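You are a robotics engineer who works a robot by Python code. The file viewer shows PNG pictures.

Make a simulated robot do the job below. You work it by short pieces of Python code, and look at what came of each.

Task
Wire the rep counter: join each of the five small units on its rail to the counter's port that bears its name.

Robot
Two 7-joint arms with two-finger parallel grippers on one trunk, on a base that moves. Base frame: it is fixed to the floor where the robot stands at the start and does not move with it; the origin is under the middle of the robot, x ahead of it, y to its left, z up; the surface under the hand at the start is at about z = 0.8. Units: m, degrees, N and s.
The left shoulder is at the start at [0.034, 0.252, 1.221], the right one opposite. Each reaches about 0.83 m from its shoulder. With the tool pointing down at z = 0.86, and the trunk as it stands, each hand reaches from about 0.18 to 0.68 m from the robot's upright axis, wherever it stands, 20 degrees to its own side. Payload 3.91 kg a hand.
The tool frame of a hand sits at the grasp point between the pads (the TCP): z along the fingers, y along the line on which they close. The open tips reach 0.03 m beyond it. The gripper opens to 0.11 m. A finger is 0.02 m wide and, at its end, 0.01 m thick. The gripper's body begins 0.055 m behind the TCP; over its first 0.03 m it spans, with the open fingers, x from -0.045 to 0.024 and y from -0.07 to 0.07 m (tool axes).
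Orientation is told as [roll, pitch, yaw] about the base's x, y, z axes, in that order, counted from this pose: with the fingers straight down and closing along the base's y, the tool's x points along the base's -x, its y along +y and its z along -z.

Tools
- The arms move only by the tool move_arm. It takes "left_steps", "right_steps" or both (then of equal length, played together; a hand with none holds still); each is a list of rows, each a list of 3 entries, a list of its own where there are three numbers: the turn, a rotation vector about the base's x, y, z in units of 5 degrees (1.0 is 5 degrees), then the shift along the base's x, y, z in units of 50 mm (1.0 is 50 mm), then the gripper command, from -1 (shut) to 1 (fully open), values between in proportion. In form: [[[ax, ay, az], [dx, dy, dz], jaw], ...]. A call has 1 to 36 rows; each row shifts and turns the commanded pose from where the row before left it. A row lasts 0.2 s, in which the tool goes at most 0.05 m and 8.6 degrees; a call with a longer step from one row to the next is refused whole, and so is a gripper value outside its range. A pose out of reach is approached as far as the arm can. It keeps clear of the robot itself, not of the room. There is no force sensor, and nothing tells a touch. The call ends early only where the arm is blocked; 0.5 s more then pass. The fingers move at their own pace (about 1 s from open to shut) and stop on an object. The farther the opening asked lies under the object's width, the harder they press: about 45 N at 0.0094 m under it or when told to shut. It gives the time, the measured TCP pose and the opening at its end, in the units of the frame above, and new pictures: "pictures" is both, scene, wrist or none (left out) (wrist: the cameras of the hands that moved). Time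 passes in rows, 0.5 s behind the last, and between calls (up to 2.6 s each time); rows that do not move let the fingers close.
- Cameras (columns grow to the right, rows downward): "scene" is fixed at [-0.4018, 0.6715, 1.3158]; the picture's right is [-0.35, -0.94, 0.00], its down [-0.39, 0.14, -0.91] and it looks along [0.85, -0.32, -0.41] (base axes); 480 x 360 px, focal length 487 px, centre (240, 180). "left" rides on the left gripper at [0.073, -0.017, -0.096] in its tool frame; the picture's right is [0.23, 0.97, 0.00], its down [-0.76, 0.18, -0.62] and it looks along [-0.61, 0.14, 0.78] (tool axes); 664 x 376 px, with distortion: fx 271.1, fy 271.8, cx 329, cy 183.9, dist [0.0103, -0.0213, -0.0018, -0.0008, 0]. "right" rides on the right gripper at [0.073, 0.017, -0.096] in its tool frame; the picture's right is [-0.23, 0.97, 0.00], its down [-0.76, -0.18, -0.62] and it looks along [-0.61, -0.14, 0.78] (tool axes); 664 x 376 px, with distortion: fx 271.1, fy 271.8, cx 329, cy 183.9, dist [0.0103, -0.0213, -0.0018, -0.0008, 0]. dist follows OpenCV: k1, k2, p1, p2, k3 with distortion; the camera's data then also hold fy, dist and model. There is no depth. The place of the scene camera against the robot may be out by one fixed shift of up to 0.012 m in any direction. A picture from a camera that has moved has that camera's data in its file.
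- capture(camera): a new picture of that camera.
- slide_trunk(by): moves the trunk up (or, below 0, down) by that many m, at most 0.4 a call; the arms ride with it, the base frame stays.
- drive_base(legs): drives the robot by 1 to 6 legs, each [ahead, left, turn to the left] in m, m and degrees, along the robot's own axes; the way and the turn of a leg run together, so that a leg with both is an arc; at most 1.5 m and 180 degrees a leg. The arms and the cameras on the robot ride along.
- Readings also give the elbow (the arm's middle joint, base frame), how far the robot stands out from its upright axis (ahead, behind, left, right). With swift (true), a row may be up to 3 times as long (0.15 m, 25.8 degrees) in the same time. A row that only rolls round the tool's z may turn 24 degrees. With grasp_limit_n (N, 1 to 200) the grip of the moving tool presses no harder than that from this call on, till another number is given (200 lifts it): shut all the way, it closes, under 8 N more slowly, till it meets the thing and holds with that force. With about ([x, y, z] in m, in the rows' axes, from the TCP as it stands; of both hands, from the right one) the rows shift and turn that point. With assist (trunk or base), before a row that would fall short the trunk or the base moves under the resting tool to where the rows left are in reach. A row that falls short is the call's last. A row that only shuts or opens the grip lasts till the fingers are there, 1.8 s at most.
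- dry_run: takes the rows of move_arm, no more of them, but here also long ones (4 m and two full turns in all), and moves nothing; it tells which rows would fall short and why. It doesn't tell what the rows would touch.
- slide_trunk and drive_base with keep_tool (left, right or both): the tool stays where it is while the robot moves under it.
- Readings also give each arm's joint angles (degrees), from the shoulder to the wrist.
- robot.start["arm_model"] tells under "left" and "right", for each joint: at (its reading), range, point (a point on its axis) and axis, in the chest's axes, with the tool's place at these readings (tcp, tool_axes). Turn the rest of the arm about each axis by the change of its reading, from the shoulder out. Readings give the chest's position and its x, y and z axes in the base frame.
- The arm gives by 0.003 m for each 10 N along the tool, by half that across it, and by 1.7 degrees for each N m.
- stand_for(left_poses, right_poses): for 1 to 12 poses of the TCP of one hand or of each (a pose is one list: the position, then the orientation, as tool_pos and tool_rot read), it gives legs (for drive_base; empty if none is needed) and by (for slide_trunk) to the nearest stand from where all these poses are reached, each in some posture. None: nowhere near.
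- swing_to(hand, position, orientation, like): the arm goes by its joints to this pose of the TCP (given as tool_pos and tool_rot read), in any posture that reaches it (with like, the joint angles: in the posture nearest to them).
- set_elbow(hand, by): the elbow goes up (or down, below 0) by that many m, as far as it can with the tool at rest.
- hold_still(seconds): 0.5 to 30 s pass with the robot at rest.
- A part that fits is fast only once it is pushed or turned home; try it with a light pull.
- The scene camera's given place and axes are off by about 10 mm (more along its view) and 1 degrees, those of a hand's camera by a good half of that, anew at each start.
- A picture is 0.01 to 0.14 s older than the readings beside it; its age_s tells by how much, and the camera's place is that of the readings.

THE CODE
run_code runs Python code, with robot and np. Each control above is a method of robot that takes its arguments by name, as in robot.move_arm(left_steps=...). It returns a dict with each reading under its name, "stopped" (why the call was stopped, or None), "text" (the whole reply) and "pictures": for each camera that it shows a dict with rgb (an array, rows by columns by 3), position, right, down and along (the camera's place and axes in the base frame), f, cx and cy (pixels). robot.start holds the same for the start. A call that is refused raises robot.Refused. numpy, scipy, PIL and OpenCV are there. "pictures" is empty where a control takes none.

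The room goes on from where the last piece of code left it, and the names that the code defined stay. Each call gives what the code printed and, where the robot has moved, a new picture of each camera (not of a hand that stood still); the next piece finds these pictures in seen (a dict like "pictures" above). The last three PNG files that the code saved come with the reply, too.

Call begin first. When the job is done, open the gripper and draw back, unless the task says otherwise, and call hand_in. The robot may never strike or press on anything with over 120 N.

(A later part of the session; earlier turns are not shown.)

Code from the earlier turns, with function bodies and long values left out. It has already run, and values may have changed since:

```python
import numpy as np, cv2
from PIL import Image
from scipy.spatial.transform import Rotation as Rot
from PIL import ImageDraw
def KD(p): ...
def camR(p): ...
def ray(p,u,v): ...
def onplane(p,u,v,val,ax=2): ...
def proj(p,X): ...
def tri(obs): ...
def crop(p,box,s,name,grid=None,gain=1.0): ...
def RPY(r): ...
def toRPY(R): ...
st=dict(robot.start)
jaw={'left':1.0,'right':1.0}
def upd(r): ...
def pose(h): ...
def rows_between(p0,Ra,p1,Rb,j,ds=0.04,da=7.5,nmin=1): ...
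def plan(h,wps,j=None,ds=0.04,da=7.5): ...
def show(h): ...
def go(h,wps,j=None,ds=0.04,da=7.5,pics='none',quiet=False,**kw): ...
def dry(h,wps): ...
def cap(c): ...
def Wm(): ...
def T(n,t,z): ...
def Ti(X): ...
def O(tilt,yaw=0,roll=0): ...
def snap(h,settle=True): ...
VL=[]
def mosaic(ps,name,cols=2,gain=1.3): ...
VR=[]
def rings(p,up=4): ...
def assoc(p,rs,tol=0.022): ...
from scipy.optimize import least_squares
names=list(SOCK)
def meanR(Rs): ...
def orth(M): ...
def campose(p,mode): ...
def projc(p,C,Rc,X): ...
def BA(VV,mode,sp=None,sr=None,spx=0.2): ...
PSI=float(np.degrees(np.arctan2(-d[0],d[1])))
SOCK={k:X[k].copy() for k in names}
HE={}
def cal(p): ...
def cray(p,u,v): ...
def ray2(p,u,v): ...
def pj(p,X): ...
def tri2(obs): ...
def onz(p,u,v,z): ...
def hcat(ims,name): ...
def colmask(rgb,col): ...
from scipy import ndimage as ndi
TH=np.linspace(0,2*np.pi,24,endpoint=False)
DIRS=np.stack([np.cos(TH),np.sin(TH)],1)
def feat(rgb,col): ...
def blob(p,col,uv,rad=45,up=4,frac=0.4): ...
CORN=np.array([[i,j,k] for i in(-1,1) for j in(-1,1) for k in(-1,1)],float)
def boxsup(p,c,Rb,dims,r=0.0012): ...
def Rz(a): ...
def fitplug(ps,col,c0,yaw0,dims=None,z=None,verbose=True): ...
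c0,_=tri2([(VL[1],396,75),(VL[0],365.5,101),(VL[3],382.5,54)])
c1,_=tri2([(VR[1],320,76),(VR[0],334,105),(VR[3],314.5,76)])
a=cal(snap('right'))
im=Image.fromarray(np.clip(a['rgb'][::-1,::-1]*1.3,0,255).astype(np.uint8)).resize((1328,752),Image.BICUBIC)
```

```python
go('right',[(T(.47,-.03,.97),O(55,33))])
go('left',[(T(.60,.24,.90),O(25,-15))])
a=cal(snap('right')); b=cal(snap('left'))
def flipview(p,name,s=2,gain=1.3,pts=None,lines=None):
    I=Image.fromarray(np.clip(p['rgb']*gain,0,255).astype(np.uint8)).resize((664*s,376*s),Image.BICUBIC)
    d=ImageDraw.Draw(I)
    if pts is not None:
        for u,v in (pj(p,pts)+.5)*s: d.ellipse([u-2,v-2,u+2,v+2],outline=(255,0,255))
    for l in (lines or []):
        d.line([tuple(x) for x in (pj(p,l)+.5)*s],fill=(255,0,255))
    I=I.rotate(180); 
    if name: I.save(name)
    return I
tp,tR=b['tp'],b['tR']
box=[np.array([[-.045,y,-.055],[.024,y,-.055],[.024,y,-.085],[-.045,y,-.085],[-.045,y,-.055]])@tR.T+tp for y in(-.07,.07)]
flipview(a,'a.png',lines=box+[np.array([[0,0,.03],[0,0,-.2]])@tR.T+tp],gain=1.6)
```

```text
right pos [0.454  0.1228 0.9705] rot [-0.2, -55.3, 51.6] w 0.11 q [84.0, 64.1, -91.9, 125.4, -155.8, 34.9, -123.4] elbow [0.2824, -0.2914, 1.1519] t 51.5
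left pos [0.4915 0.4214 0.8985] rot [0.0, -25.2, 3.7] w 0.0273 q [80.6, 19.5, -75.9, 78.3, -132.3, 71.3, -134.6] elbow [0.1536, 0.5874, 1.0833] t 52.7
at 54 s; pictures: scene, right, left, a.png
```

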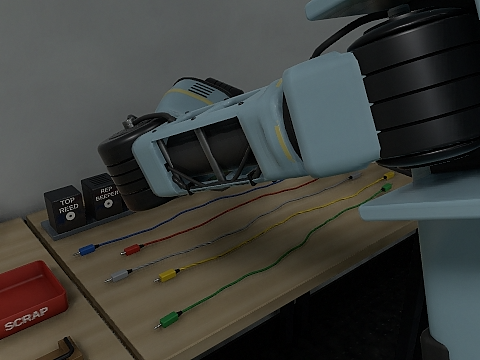

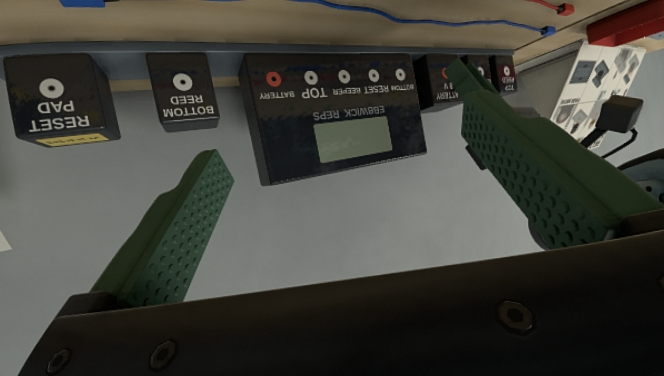

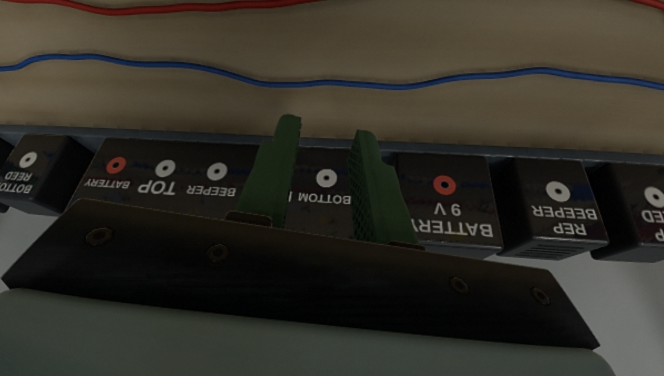

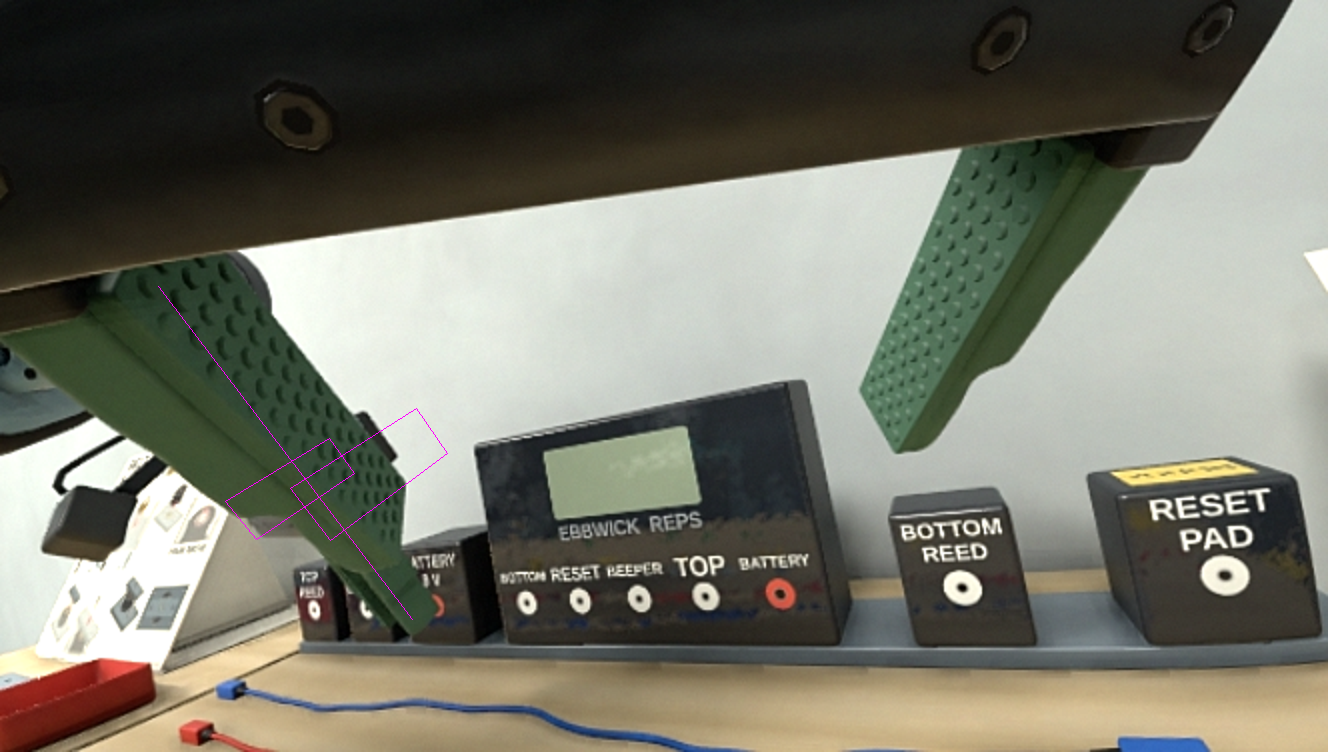

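```python
def grip(h,j,**kw):
    jaw[h]=j
    r=upd(robot.move_arm(**{h+'_steps':[[[0,0,0],[0,0,0],float(j)]]},pictures='none',**kw)); print(h,'width',st[h+'_width'],'pos',Ti(st[h+'_tool_pos'])); return r
grip('right',-0.5)
a=cal(snap('right'))
flipview(a,'a.png',lines=box+[np.array([[0,0,.03],[0,0,-.2]])@tR.T+tp],gain=1.6)
def onn(p,u,v,n):
    o,d=ray2(p,u,v); o=Ti(o);d=Ti(d); return o+d*(n-o[0])/d[0]
for nm,(u,v) in dict(ctrTR=(270,184),ctrTL=(426,153),uBOTtop=(162,121),uREStop=(16,137)).items(): print(nm,onn(a,u,v,.7048))
print(onn(VL[1],384,208,.7048),onn(VL[1],235,185,.7048),onn(VL[4],255,201,.7048))
```

```text
right width 0.0273 pos [ 0.4699 -0.0298  0.9703]
ctrTR [0.7048 0.0001 0.9696]
ctrTL [0.7048 0.2556 0.9709]
uBOTtop [ 0.7048 -0.096   0.8842]
uREStop [ 0.7048 -0.2118  0.8854]
[0.7048 0.5229 0.8827] [0.7048 0.3923 0.8825] [0.7048 0.2903 0.8832]
at 55 s; pictures: scene, right, a.png
```

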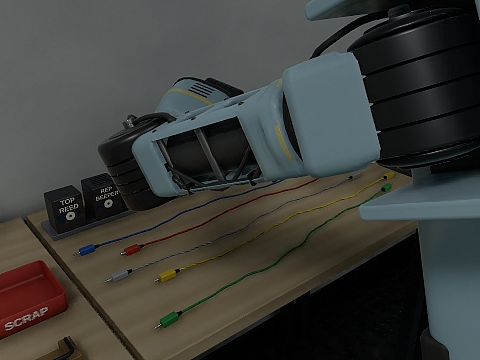

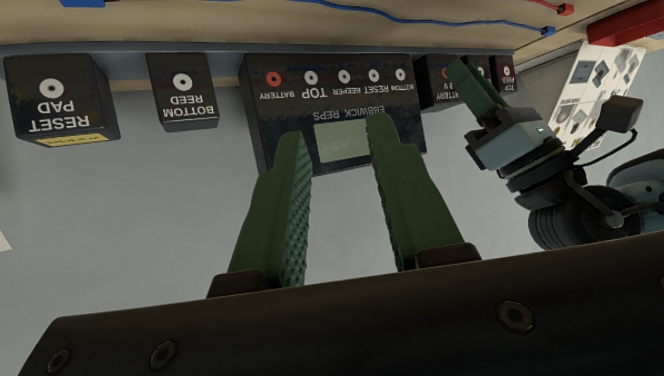

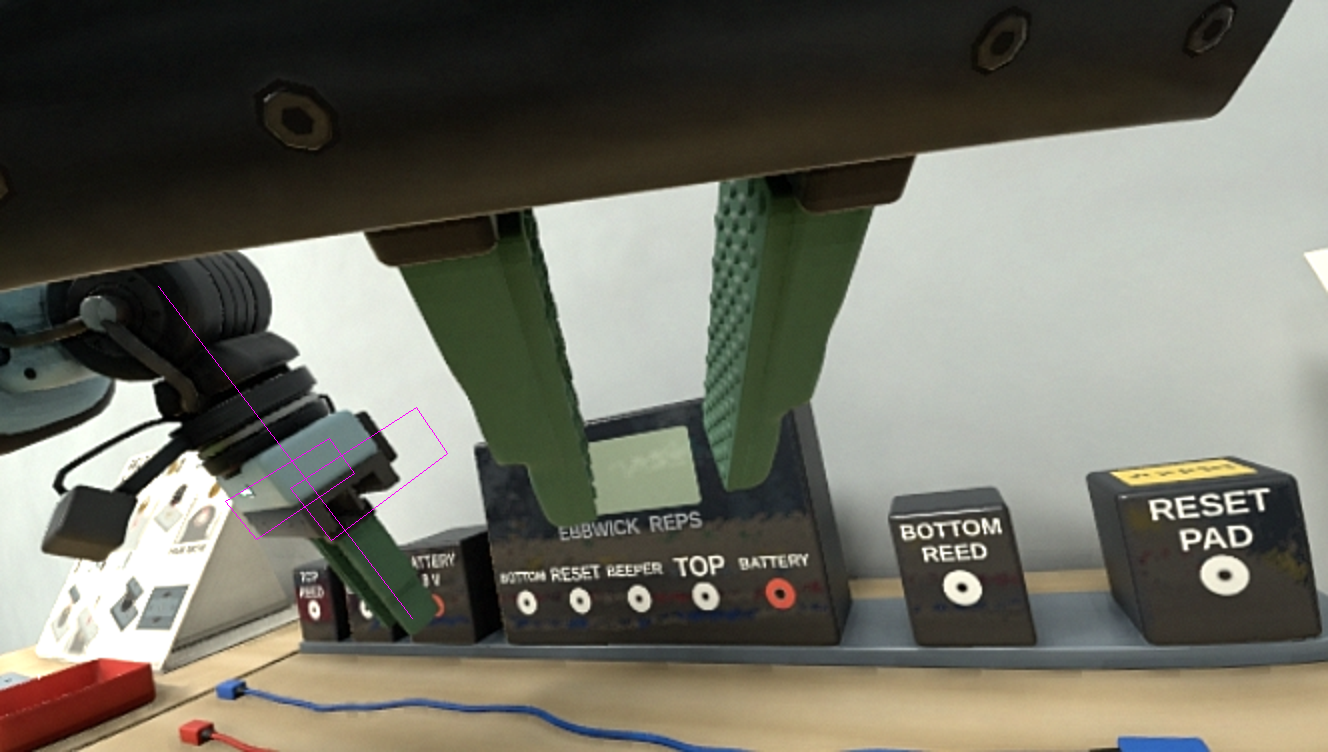

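```python
def est(h,p=None):
    p=p or cal(snap(h)); c,Rc=HE[h]; R=p['Rc']@Rc.T; return p['C']-R@c,R
cmd={}
for h in ('left','right'): cmd[h]=est(h)
def pose_cmd(h): return cmd[h]
def plan(h,wps,j=None,ds=0.04,da=7.5):
    p,R=cmd[h]; rows=[]
    j=jaw[h] if j is None else j
    for q,Q in wps:
        q=p if q is None else np.array(q,float)
        Q=R if Q is None else (np.array(Q) if np.shape(Q)==(3,3) else RPY(Q))
        rows+=rows_between(p,R,q,Q,j,ds,da); p,R=q,Q
    return rows,(p,R)
def dry(h,wps,pr=True):
    rows,_=plan(h,wps,ds=0.06,da=12)
    r=robot.dry_run(**{h+'_steps':rows})
    ok='every row is in reach' in r['text']
    if pr or not ok: print(len(rows),r['text'])
    return ok
def go(h,wps,j=None,ds=0.04,da=7.5,check=True,**kw):
    if check and not dry(h,wps,False): raise RuntimeError('not in reach')
    rows,end=plan(h,wps,j,ds,da)
    if j is not None: jaw[h]=j
    while rows:
        r=upd(robot.move_arm(**{h+'_steps':rows[:36]},pictures='none',**kw)); rows=rows[36:]
        if r.get('stopped'): break
    p,R=pose(h); e=Ti(p-end[0])*1000; er=Ti(Rot.from_matrix(R@end[1].T).as_rotvec(degrees=True))
    print(h,'at',Ti(p),'err mm',e.round(1),'deg',er.round(1),'w',st[h+'_width'],'q',st[h+'_joint angles'])
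    cmd[h]=end
    if r.get('stopped') or np.linalg.norm(e)>8 or np.linalg.norm(er)>3:
        cmd[h]=(p,R); raise RuntimeError('fell short: '+r['text'])
    return r
def rel(h,d,**kw): return go(h,[(cmd[h][0]+T(*d),None)],**kw)
def J(w): return 2*w/0.11-1
TILT=25; G=np.array([0,0,0.0295]); ZP=0.8055; DIM=np.array([.0272,.0113,.0111])
def forplug(c,yaw,g=G):
    R=O(TILT,yaw); return (np.array(c)-R@g,R)
go('right',[(T(.47,-.10,1.0),O(25,0))],j=J(.035))
cB=T(.6282,.5044,ZP)
up=lambda d: np.array([0,0,d])
go('left',[forplug(T(.56,.42,.90),30),forplug(T(.58,.50,.88),90),forplug(cB+up(.045),90)],j=J(.035))
p=cal(snap('left')); print(Ti(est('left',p)[0]-cmd['left'][0])*1000)
fitplug([p],'blue',cB,PSI+90,dims=DIM,z=ZP)
crop(p,(250,30,410,190),6,'a.png',20,1.6)
```

```text
right at [ 0.4694 -0.0992  0.9986] err mm [-0.6  0.8 -1.4] deg [ 0.1 -0.1 -0.1] w 0.0355 q [100.7, 59.5, -91.3, 121.0, -118.4, 73.9, -115.8]
left at [0.6286 0.4895 0.8768] err mm [ 0.4 -2.5 -0.4] deg [-0.   0.3  0.3] w 0.0352 q [83.3, 19.4, -69.9, 43.6, -136.2, 92.9, -65.4]
[ 1.0647 -2.5093 -0.8883]
blue 0 views c [0.6282 0.5044 0.8055] yaw 90.0 dims [27.2 11.3 11.1] rms []
at 62 s; pictures: scene, right, left, a.png
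```

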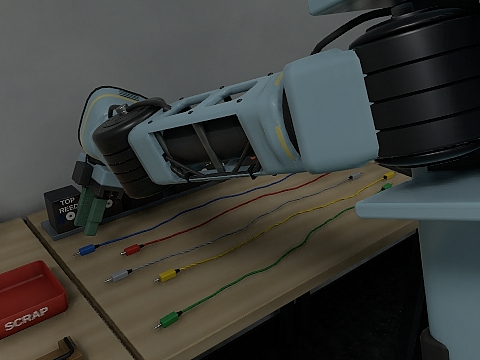

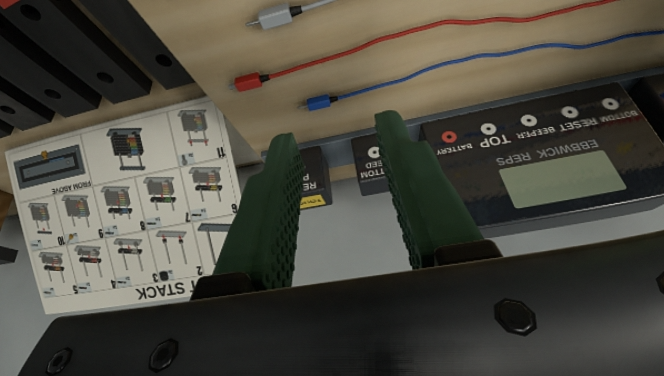

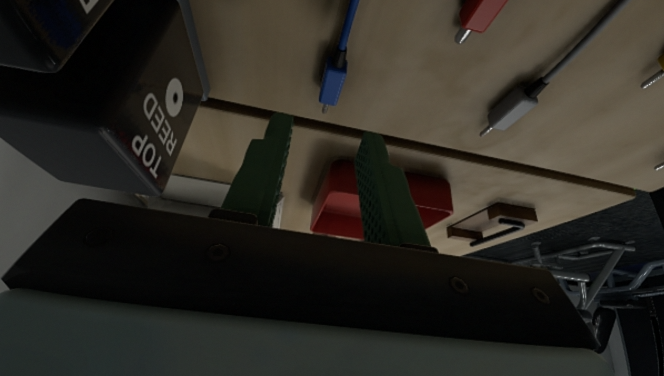

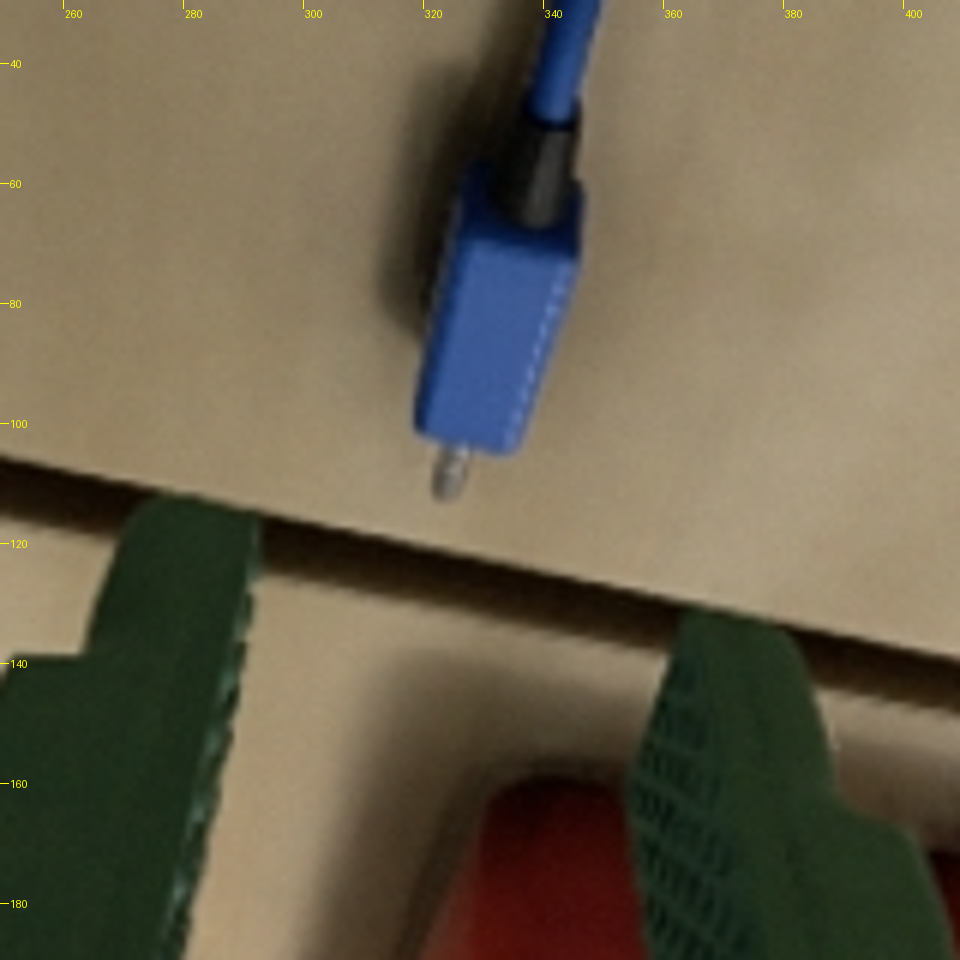

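```python
def hullpts(p,c,Rb,dims=DIM,r=0.0012,step=1.5,margin=1.5):
    P=c+(CORN*(np.array(dims)/2-r))@Rb.T
    uv=pj(p,P); idx=cv2.convexHull(uv.astype(np.float32),returnPoints=False)[:,0]
    ctr=uv.mean(0); out=[]
    for i,j in zip(idx,np.roll(idx,-1)):
        L_=np.linalg.norm(uv[j]-uv[i])
        if L_<3: continue
        e=(uv[j]-uv[i])/L_; nrm=np.array([e[1],-e[0]])
        if nrm@(uv[i]-ctr)<0: nrm=-nrm
        for s_ in np.linspace(0.5/L_,1-0.5/L_,max(2,int(L_/step))):
            out.append((CORN[i]*(1-s_)+CORN[j]*s_,nrm))
    return np.array([o[0] for o in out]),np.array([o[1] for o in out])
def edgepos(p,c,Rb,U,N,dims=DIM,r=0.0012):
    P=c+(U*(np.array(dims)/2-r))@Rb.T; z=(P-p['C'])@p['Rc'][:,2]
    return pj(p,P)+N*(r*271/z)[:,None]
def search(p,uv,N,w):
    s_=np.arange(-w-1.5,w+1.51,0.25)
    im=p.setdefault('_f',cv2.GaussianBlur(np.sqrt(p['rgb'].astype(np.float32)+4),(0,0),0.5))
    xs=(uv[:,0:1]+N[:,0:1]*s_).astype(np.float32); ys=(uv[:,1:2]+N[:,1:2]*s_).astype(np.float32)
    pr=cv2.remap(im,xs,ys,cv2.INTER_CUBIC,borderMode=cv2.BORDER_REPLICATE)
    d=ndi.gaussian_filter1d(pr,2,axis=1,order=1)
    lum=d.mean(2,keepdims=True); g=np.sqrt((lum[...,0]**2)*1.0+4*((d-lum)**2).sum(2))
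    sc=g*np.exp(-.5*(s_/w)**2); sc[:,abs(s_)>w]=0
    k=sc.argmax(1); ii=np.arange(len(k))
    wn=np.stack([g[ii,np.clip(k+o,0,len(s_)-1)] for o in range(-3,4)],1); wn=np.maximum(wn-wn.min(1,keepdims=True),1e-9)
    off=(wn*np.arange(-3,4)).sum(1)/wn.sum(1)*0.25
    return uv+N*(s_[k]+off)[:,None],g[ii,k]
def edgefit(ps,model,x0,scale,prior=None,ws=(5,4,3,2,2),dims=None,keep=None):
    x=np.array(x0,float)
    for w in ws:
        data=[]
        for p in ps:
            c,Rb,dm=model(x); U,N=hullpts(p,c,Rb,dm)
            ok=~((U[:,0]<-.99)&(abs(U[:,1])<.8)&(U[:,2]<-.99))
            if keep: ok&=keep(U)
            U,N=U[ok],N[ok]; q,g=search(p,edgepos(p,c,Rb,U,N,dm),N,w); data.append((p,U,N,q,np.minimum(1,g/np.median(g))))
        def f(x):
            c,Rb,dm=model(x); r_=[((edgepos(p,c,Rb,U,N,dm)-q)*N).sum(1)*g for p,U,N,q,g in data]
            if prior is not None: r_.append((x-x0)/prior*0.3)
            return np.concatenate(r_)
        s=least_squares(f,x,x_scale=scale,loss='cauchy',f_scale=0.15*w+0.1); x=s.x
    return x,float(np.median(abs(s.fun)))
PIN=0.0276
def overlay(p,c,Rb,name,s=6,half=55,gain=1.6,extra=None,dims=DIM):
    u,v=pj(p,c+Rb[:,0]*.005)[0]; x0,y0=int(np.clip(u-half,0,664-2*half)),int(np.clip(v-half,0,376-2*half))
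    I=crop(p,(x0,y0,x0+2*half,y0+2*half),s,None,10,gain); d=ImageDraw.Draw(I)
    U,N=hullpts(p,c,Rb,dims,step=3)
    f=lambda q:(q-[x0,y0]+.5)*s
    for a,b in f(edgepos(p,c,Rb,U,N,dims)): d.ellipse([a-1,b-1,a+1,b+1],fill=(255,0,255))
    a,b=f(pj(p,c+Rb[:,0]*(PIN-.0012)))[0]; d.line([a-4,b,a+4,b],fill=(255,0,255)); d.line([a,b-4,a,b+4],fill=(255,0,255))
    for X_ in (extra if extra is not None else []):
        a,b=f(pj(p,X_))[0]; d.line([a-5,b,a+5,b],fill=(0,255,255)); d.line([a,b-5,a,b+5],fill=(0,255,255))
    if name: I.save(name)
    return I
def ontable(p,c0,yaw0,ws=(6,5,4,3,2,2)):
    model=lambda x:(np.array([x[0],x[1],ZP]),Rz(PSI+x[2]),DIM)
    x,e=edgefit([p],model,[c0[0],c0[1],yaw0],[.001,.001,1],ws=ws)
    c=model(x)[0]; print('plug',Ti(c),'yaw',round(x[2],1),'med res',round(e,2)); return c,x[2]
# dims from earlier multi views
mdl=lambda x:(x[:3],Rz(PSI+x[3]),x[4:7])
for ps,c_,y_ in (([VL[0],VL[1],VL[3],VL[4],VL[5],p],cB,90),([VR[0],VR[1],VR[2],VR[3],VR[5]],T(.6282,-.1276,ZP),-90)):
    x,e=edgefit(ps,mdl,[*c_,y_,*DIM],[.001]*3+[1]+[.001]*3,ws=(2,2,1.5)); print(Ti(x[:3]),x[3],x[4:]*1000,e)
c,yw=ontable(p,cB,90)
overlay(p,c,Rz(PSI+yw),'a.png')
```

```text
[0.6282 0.5042 0.8061] 90.05837243898453 [27.1222 11.3848 10.8798] 0.12953268844463106
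[ 0.6285 -0.1276  0.8053] -89.89024631483912 [27.3125 11.4662 10.9088] 0.11031516564115507
plug [0.628  0.5035 0.8055] yaw 90.0 med res 0.14
at 62 s; pictures: a.png
```

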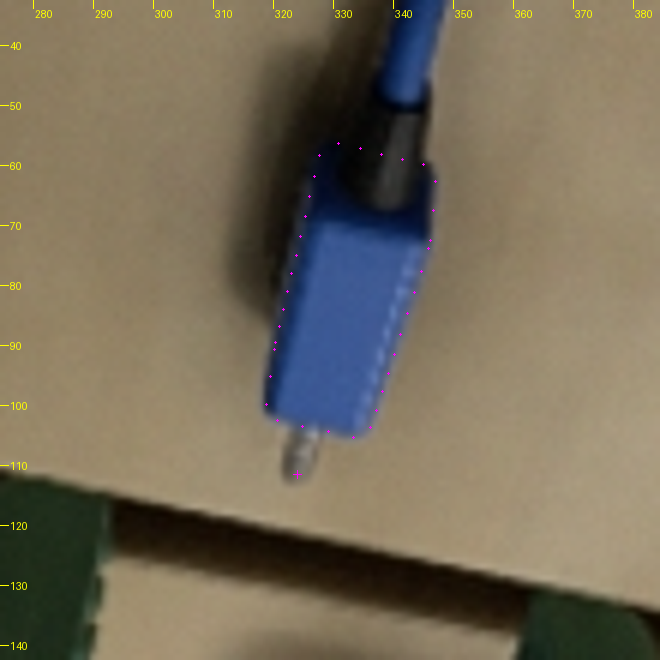

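```python
G=np.array([0.0005,0.0007,0.029])
def goto_est(h,p,target,rot=True,**kw):
    tp,tR=est(h,p); q,Q=target
    return go(h,[(cmd[h][0]+(q-tp),(Q@tR.T@cmd[h][1]) if rot else None)],**kw)
def intool(h,p,c,Rb):
    tp,tR=est(h,p); return tR.T@(c-tp),tR.T@Rb
goto_est('left',p,forplug(c+up(.012),yw,G),ds=0.015)
p=cal(snap('left')); print(Ti(est('left',p)[0]-cmd['left'][0])*1000, Ti(est('left',p)[0]))
c,yw=ontable(p,c,yw); print(intool('left',p,c,Rz(PSI+yw))[0])
overlay(p,c,Rz(PSI+yw),'a.png')
```

```text
left at [0.6297 0.492  0.8442] err mm [ 2.  -2.1 -0.7] deg [ 0.1  0.1 -0.3] w 0.0352 q [81.7, 16.6, -70.9, 36.8, -136.7, 87.4, -66.7]
[ 2.1841 -1.5233 -1.0169] [0.6298 0.4927 0.8439]
plug [0.6281 0.5042 0.8055] yaw 90.8 med res 0.16
[0.0058 0.0017 0.0396]
at 64 s; pictures: scene, left, a.png
```

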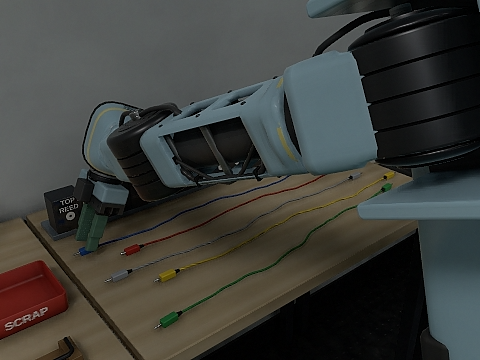

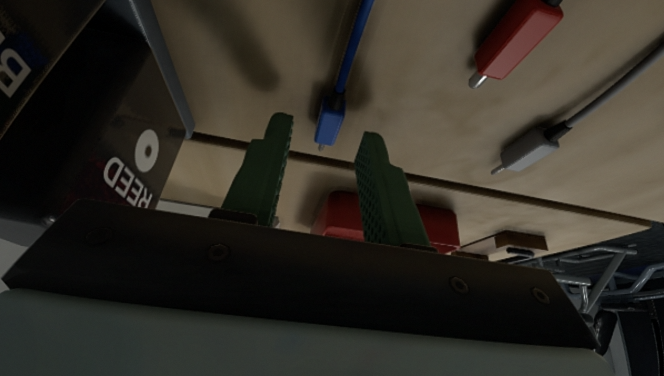

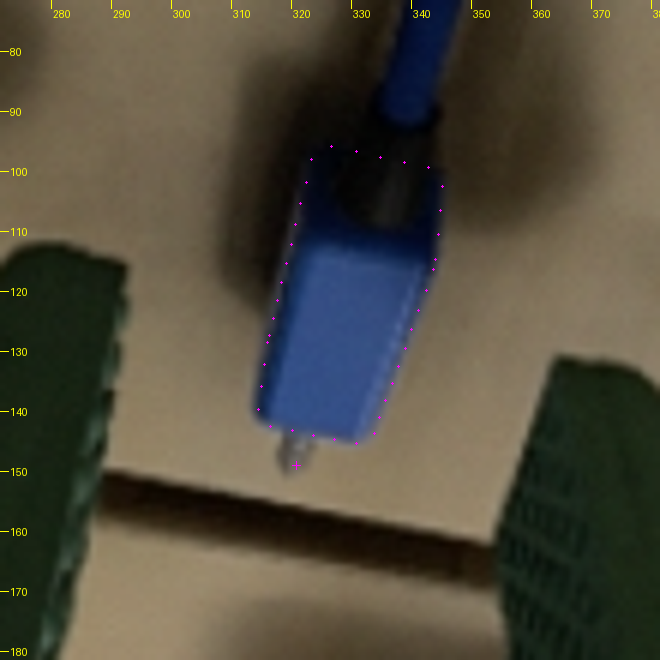

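```python
goto_est('left',p,forplug(c,90,G),rot=False,ds=0.006)
p0=cal(snap('left')); print(Ti(est('left',p0)[0]-cmd['left'][0])*1000, Ti(est('left',p0)[0]))
c,yw=ontable(p0,c,90); g0,Rg0=intool('left',p0,c,Rz(PSI+90)); print(g0)
grip('left',-1)
p1=cal(snap('left'))
tp,tR=est('left',p1)
hcat([overlay(p0,c,Rz(PSI+yw),None,s=5),overlay(p1,tp+tR@g0,tR@Rg0,None,s=5)],'a.png')
```

```text
left at [0.6287 0.4906 0.8334] err mm [ 2.  -3.3  0.4] deg [ 0.   0.3 -0.2] w 0.0352 q [81.2, 15.4, -71.2, 34.2, -136.9, 85.6, -67.1]
[ 2.5385 -1.99    0.476 ] [0.6291 0.4919 0.8335]
plug [0.6279 0.5053 0.8055] yaw 90.3 med res 0.17
[-0.0003  0.0012  0.031 ]
left width 0.0107 pos [0.6285 0.4912 0.8335]
at 66 s; pictures: scene, left, a.png
```

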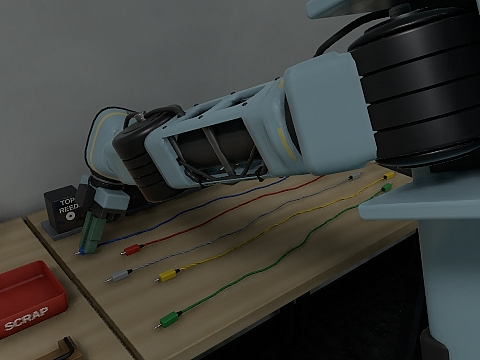

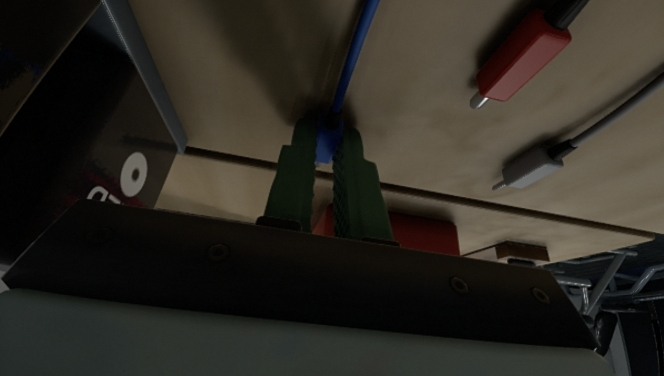

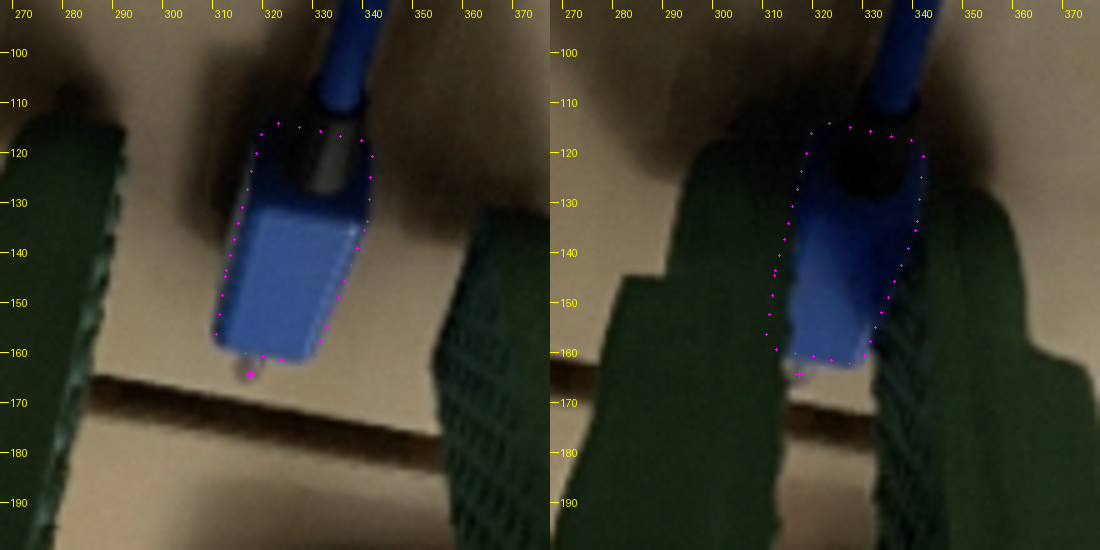

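```python
g=np.array([0.0,0.0010,0.0303])
rel('left',(0,0,.05),ds=0.015)
go('left',[forplug(T(.60,.42,.875),60,g),forplug(T(.60,.32,.875),25,g),forplug(T(.635,.23,.85),0,g)],ds=0.025,da=6)
go('right',[(T(.56,.02,.94),O(35,38))],j=-1)
a=cal(snap('right')); b=cal(snap('left'))
tp,tR=est('left',b)
hcat([overlay(b,tp+tR@g,tR@Rg0,None,s=5),overlay(a,tp+tR@g,tR@Rg0,None,s=7,half=40)],'a.png')
```

```text
left at [0.6292 0.4914 0.883 ] err mm [ 2.6 -2.5 -0. ] deg [ 0.   0.2 -0.2] w 0.0107 q [83.8, 20.4, -70.8, 45.2, -135.2, 93.3, -65.0]
left at [0.6231 0.2263 0.8775] err mm [ 0.9 -2.7  0. ] deg [-0.3  0.  -0.3] w 0.0107 q [83.8, 12.0, -81.9, 66.0, -133.1, 70.0, -120.0]
right at [0.5601 0.0205 0.9388] err mm [ 0.1  0.5 -1.2] deg [ 0.2  0.  -0. ] w 0.0 q [94.2, 41.5, -94.5, 97.3, -114.5, 45.9, -155.7]
at 74 s; pictures: scene, right, left, a.png
```

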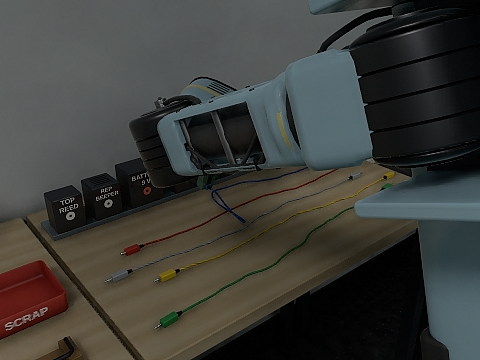

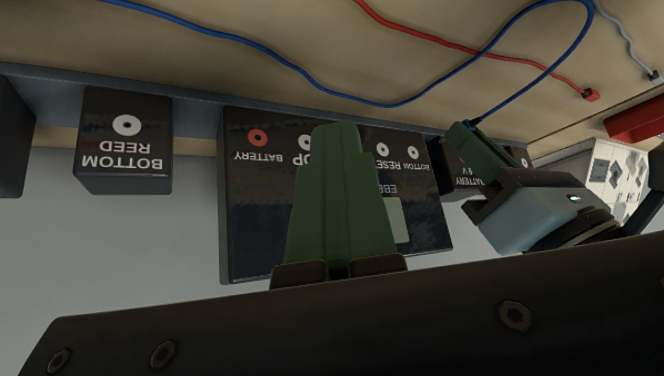

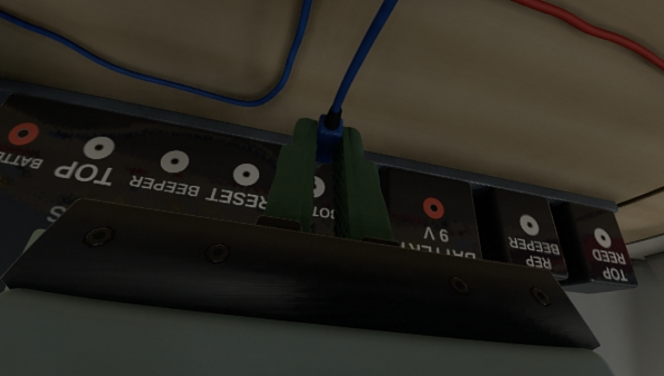

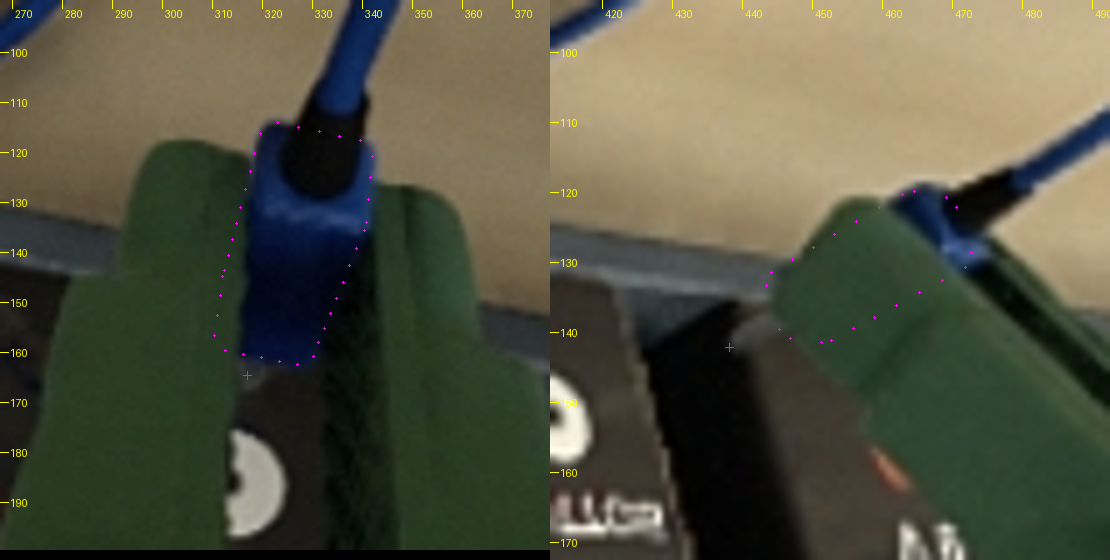

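```python
def refine(p,verbose=True,excl=()):
    cal(p); rs=p.setdefault('rs',rings(p)); ob={}
    for k in names:
        if k in excl or (SOCK[k]-p['C'])@p['Rc'][:,2]<0.03: continue
        uv=pj(p,SOCK[k])[0]
        for r_ in rs:
            if np.linalg.norm(r_['c']-uv)<7 and np.linalg.norm(r_['c']-r_['hole'])<0.8: ob[k]=r_['c']
    if not ob:
        print('no rings'); return p
    X=np.array([SOCK[k] for k in ob]); uv=np.array(list(ob.values())); C,Rc=p['C'],p['Rc']
    def f(x): return np.concatenate([(projc(p,C+x[:3],Rot.from_rotvec(x[3:]).as_matrix()@Rc,X)-uv).ravel()/0.12,x[:3]/0.0007,x[3:]/np.radians(0.08)])
    s=least_squares(f,np.zeros(6),x_scale=0.001,loss='soft_l1',f_scale=2.0)
    p['C']=C+s.x[:3]; p['Rc']=Rot.from_rotvec(s.x[3:]).as_matrix()@Rc; p['obs2']=ob
    if verbose: print(p['h'],list(ob),'shift',Ti(s.x[:3]*1000).round(2),np.degrees(Ti(s.x[3:])).round(2),'maxres px',round(abs(s.fun[:-6]).max()*.12,2))
    return p
refine(a);refine(b)
tp,tR=est('left',b); print(Ti(tp-cmd['left'][0])*1000)
hcat([overlay(b,tp+tR@g,tR@Rg0,None,s=9,half=35,gain=2.5),overlay(a,tp+tR@g,tR@Rg0,None,s=12,half=27,gain=2)],'a.png')
print(Ti(tp+tR@g),Ti((tR@Rg0)[:,0]))
```

```text
right ['cBOT', 'cRES', 'cBATT', 'uBOT'] shift [-0.71 -1.1   0.82] [-0.01 -0.02 -0.  ] maxres px 0.04
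left ['uTOP', 'uBEEP', 'uBATT', 'cRES', 'cBEEP', 'cTOP', 'cBATT'] shift [-0.96  0.07 -0.48] [0.02 0.04 0.  ] maxres px 0.09
[ 0.419  -2.9377  0.8552]
[0.6353 0.227  0.8508] [ 1.     -0.0004 -0.0043]
at 74 s; pictures: a.png
```

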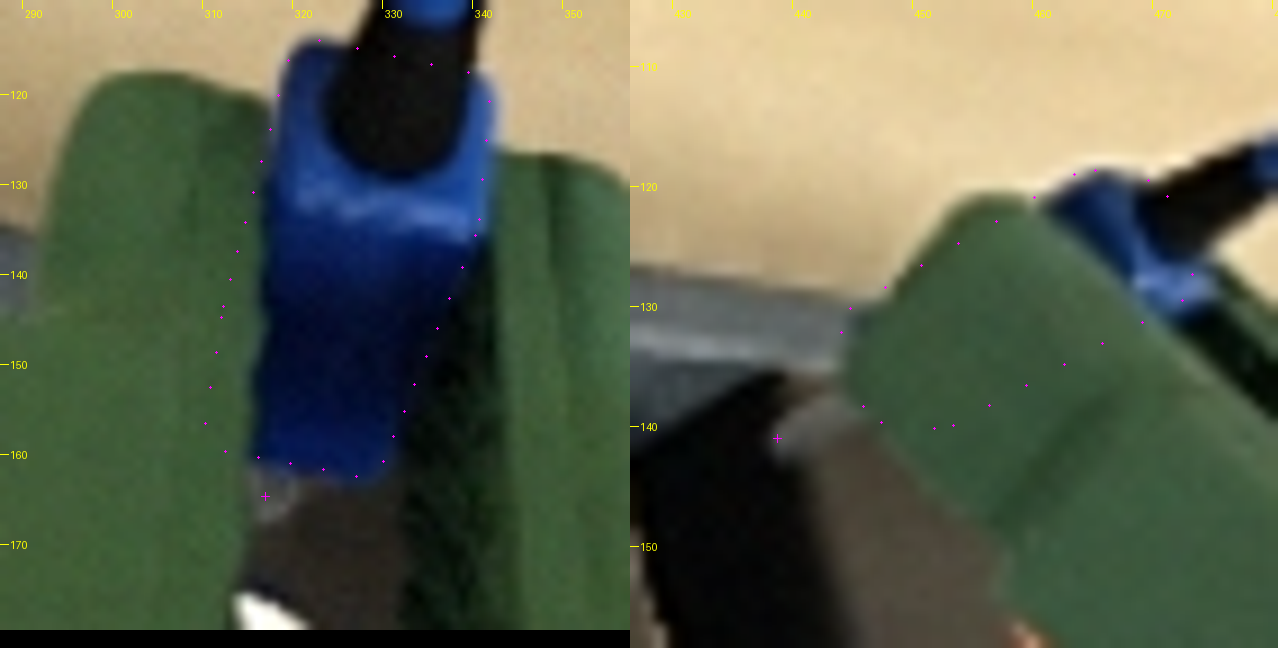

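```python
tip,e=tri2([(b,317.2,164.5),(a,439.8,141.3)]); print(Ti(tip),e,'pred',Ti(tp+tR@(g+Rg0[:,0]*(PIN-.0012))))
gt=tR.T@(tip-tp); print(gt, g+Rg0[:,0]*(PIN-.0012))
gt=(gt+g+Rg0[:,0]*(PIN-.0012))/2
def aim(h,p,gt,sock,stand,**kw):
    tp,tR=est(h,p); tip=tp+tR@gt
    d=SOCK[sock]-T(stand+.0012,0,0)-tip; print('tip-socket mm',Ti(tip-SOCK[sock])*1000,'move',Ti(d)*1000)
    return go(h,[(cmd[h][0]+d,None)],**kw)
def look(h,gt,sock,g,Rg,other=True,name='a.png'):
    b=refine(snap(h)); tp,tR=est(h,b); print('tip-socket mm',Ti(tp+tR@gt-SOCK[sock])*1000,'cmd err',Ti(tp-cmd[h][0])*1000,'axis',Ti(tR@Rg[:,0]),'w',st[h+'_width'])
    ims=[overlay(b,tp+tR@g,tR@Rg,None,s=7,half=42,gain=2.2 if h=='left' else 1.5,extra=[SOCK[sock]])]; a=None
    if other:
        a=refine(snap('right' if h=='left' else 'left',False))
        ims.append(overlay(a,tp+tR@g,tR@Rg,None,s=9,half=32,gain=1.5 if h=='left' else 2.2,extra=[SOCK[sock]]))
    hcat(ims,name); return b,a
aim('left',b,gt,'cBOT',.004,ds=0.01)
b,a=look('left',gt,'cBOT',g,Rg0)
```

```text
[0.6604 0.2269 0.8515] [array([-0. ,  0.2]), array([ 0. , -0.1])] pred [0.6617 0.227  0.8507]
[-0.0231  0.001   0.0402] [-0.0239  0.0011  0.0415]
tip-socket mm [-43.7102  -2.9267   6.838 ] move [38.5102  2.9267 -6.838 ]
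left at [0.6605 0.2295 0.8704] err mm [-0.2 -2.4 -0.2] deg [-0.3  0.2 -0.2] w 0.0107 q [84.7, 6.0, -81.2, 50.0, -129.9, 64.3, -128.6]
left ['uTOP', 'uBEEP', 'uBATT', 'cRES', 'cBEEP', 'cTOP'] shift [ 0.29  0.58 -0.01] [ 0.01 -0.   -0.02] maxres px 0.15
tip-socket mm [-5.1568  1.2248 -0.9773] cmd err [ 0.4404 -1.7208 -0.1534] axis [ 1.     -0.0002 -0.0035] w 0.0107
right ['cRES', 'cBATT', 'uBOT'] shift [-0.79 -0.99  0.91] [ 0.   -0.02 -0.  ] maxres px 0.06
at 76 s; pictures: scene, left, a.png
```

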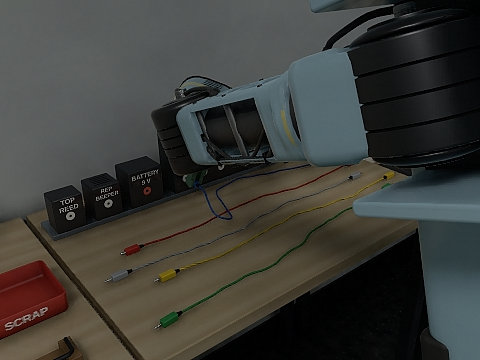

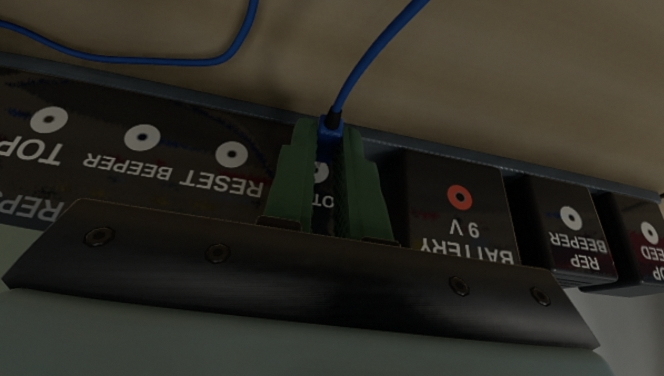

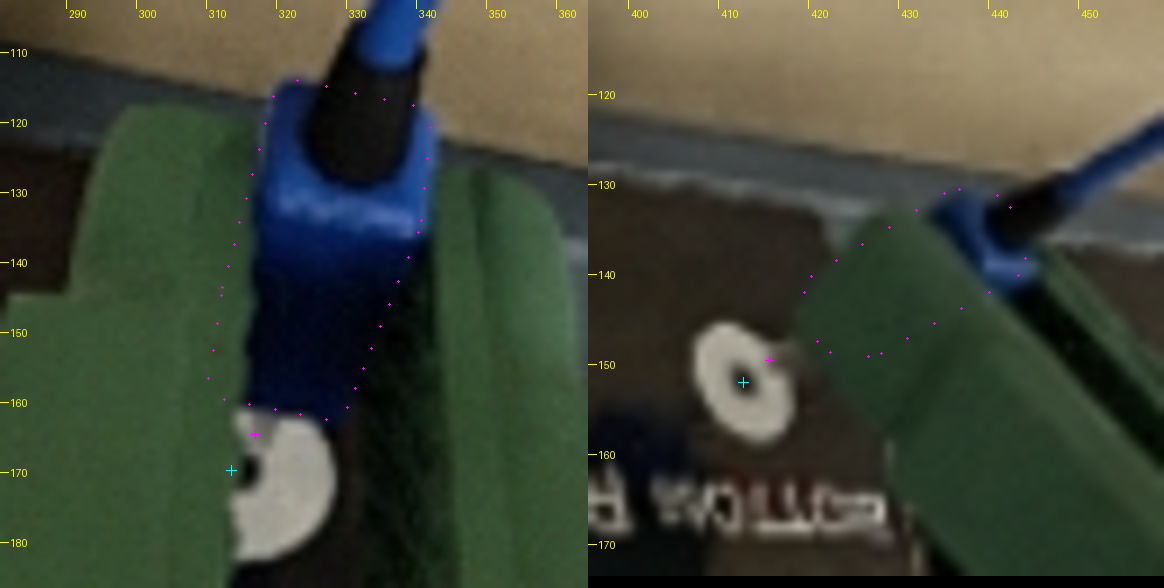

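```python
aim('left',b,gt,'cBOT',.0015,ds=0.005)
b,a=look('left',gt,'cBOT',g,Rg0)
```

```text
tip-socket mm [-5.1568  1.2248 -0.9773] move [ 2.4568 -1.2248  0.9773]
left at [0.6648 0.2285 0.8718] err mm [ 1.6 -2.2  0.2] deg [-0.2  0.2 -0.1] w 0.0107 q [85.0, 5.1, -81.0, 48.2, -129.5, 63.9, -129.6]
left ['uTOP', 'uBEEP', 'uBATT', 'cRES', 'cBEEP', 'cTOP'] shift [-0.66 -0.06 -0.5 ] [ 0.03  0.03 -0.05] maxres px 0.13
tip-socket mm [-2.2176 -0.0398  0.0421] cmd err [ 0.9311 -1.7494 -0.0993] axis [ 1.     -0.0005 -0.0038] w 0.0107
right ['cRES', 'cBATT', 'uBOT'] shift [-0.84 -0.96  0.98] [ 0.   -0.02 -0.  ] maxres px 0.05
at 77 s; pictures: scene, left, a.png
```

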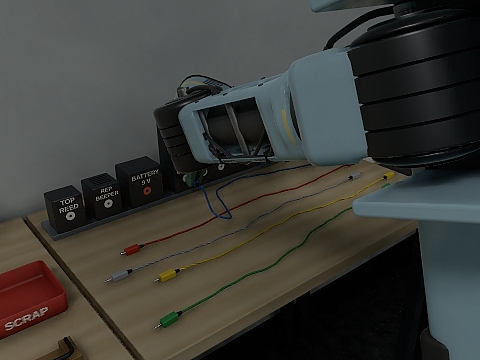

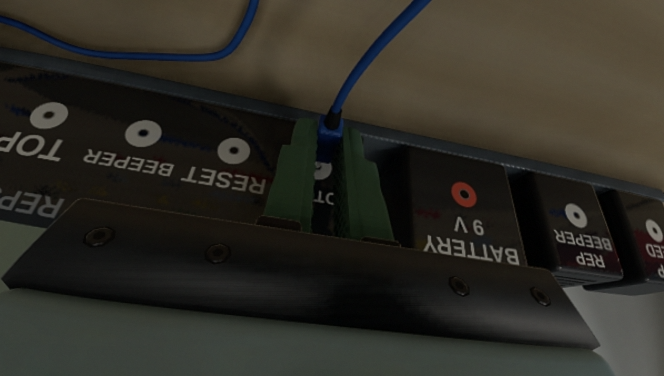

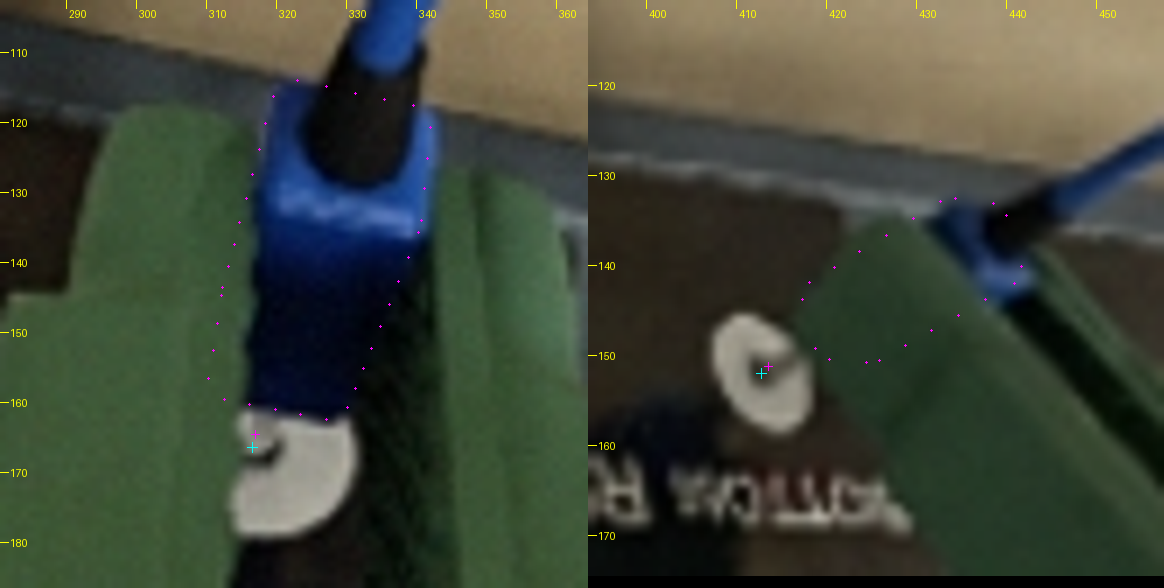

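```python
rel('left',(.007,0,0),ds=0.0015)
b,a=look('left',gt,'cBOT',g,Rg0)
```

```text
left at [0.669  0.2298 0.8718] err mm [-1.1 -0.9  0.2] deg [-0.2  0.5 -0.2] w 0.0107 q [85.3, 3.7, -80.8, 44.8, -128.6, 63.2, -131.5]
left ['uBEEP', 'uBATT', 'cRES', 'cBEEP', 'cTOP'] shift [-0.25 -0.53 -1.05] [-0.02  0.03 -0.11] maxres px 0.18
tip-socket mm [ 2.902   0.1205 -0.6933] cmd err [-0.7759 -1.658  -0.5932] axis [ 0.9999  0.0008 -0.0101] w 0.0107
right ['cRES', 'cBATT', 'uBOT'] shift [-0.37 -0.68  0.47] [-0.05 -0.01  0.03] maxres px 0.05
at 78 s; pictures: scene, left, a.png
```

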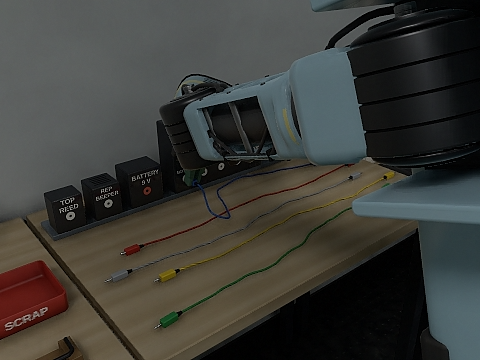

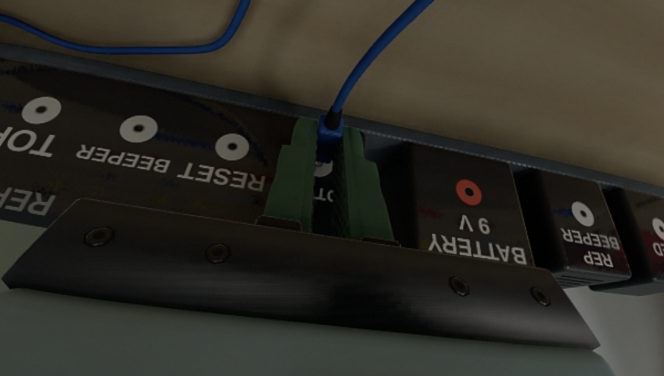

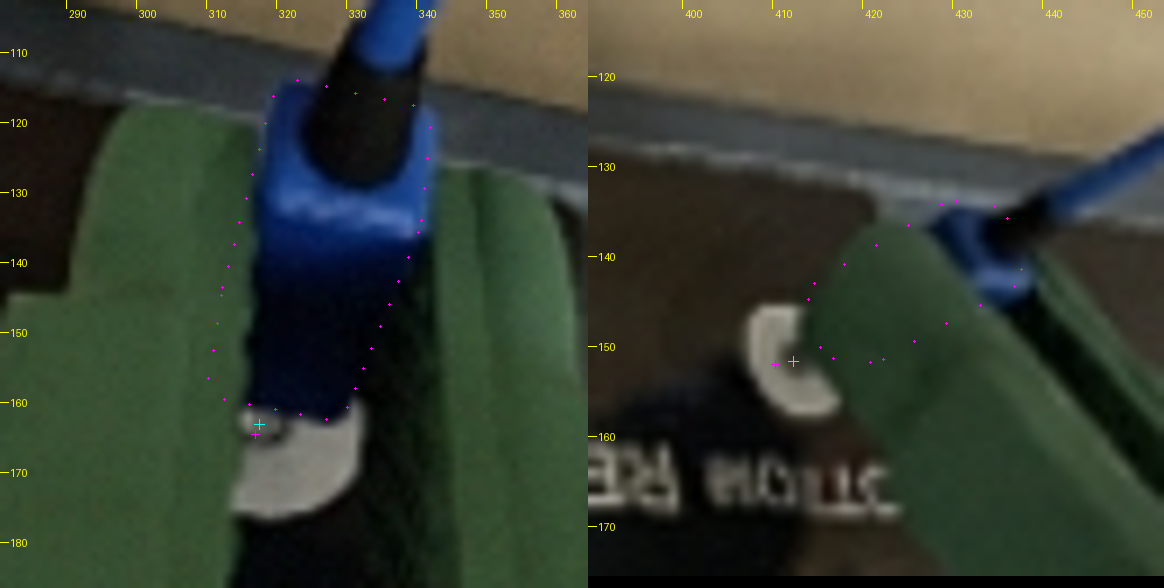

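```python
rel('left',(.006,0,0),ds=0.0015)
b,a=look('left',gt,'cBOT',g,Rg0)
```

```text
left at [0.6749 0.2289 0.8715] err mm [-1.3 -1.8 -0.1] deg [-0.   0.7  0. ] w 0.0107 q [85.6, 2.3, -80.5, 41.5, -127.9, 62.4, -133.3]
left ['uBEEP', 'uBATT', 'cRES', 'cBEEP', 'cTOP'] shift [-0.47  0.14 -0.84] [-0.01  0.03 -0.14] maxres px 0.21
tip-socket mm [ 7.4581  0.1324 -0.7758] cmd err [-2.1734 -1.6988 -0.6128] axis [ 0.9999  0.0013 -0.0118] w 0.0107
right ['uBATT', 'cRES', 'cBATT', 'uBOT'] shift [ 0.39 -0.34  0.14] [-0.01 -0.02  0.04] maxres px 0.1
at 80 s; pictures: scene, left, a.png
```

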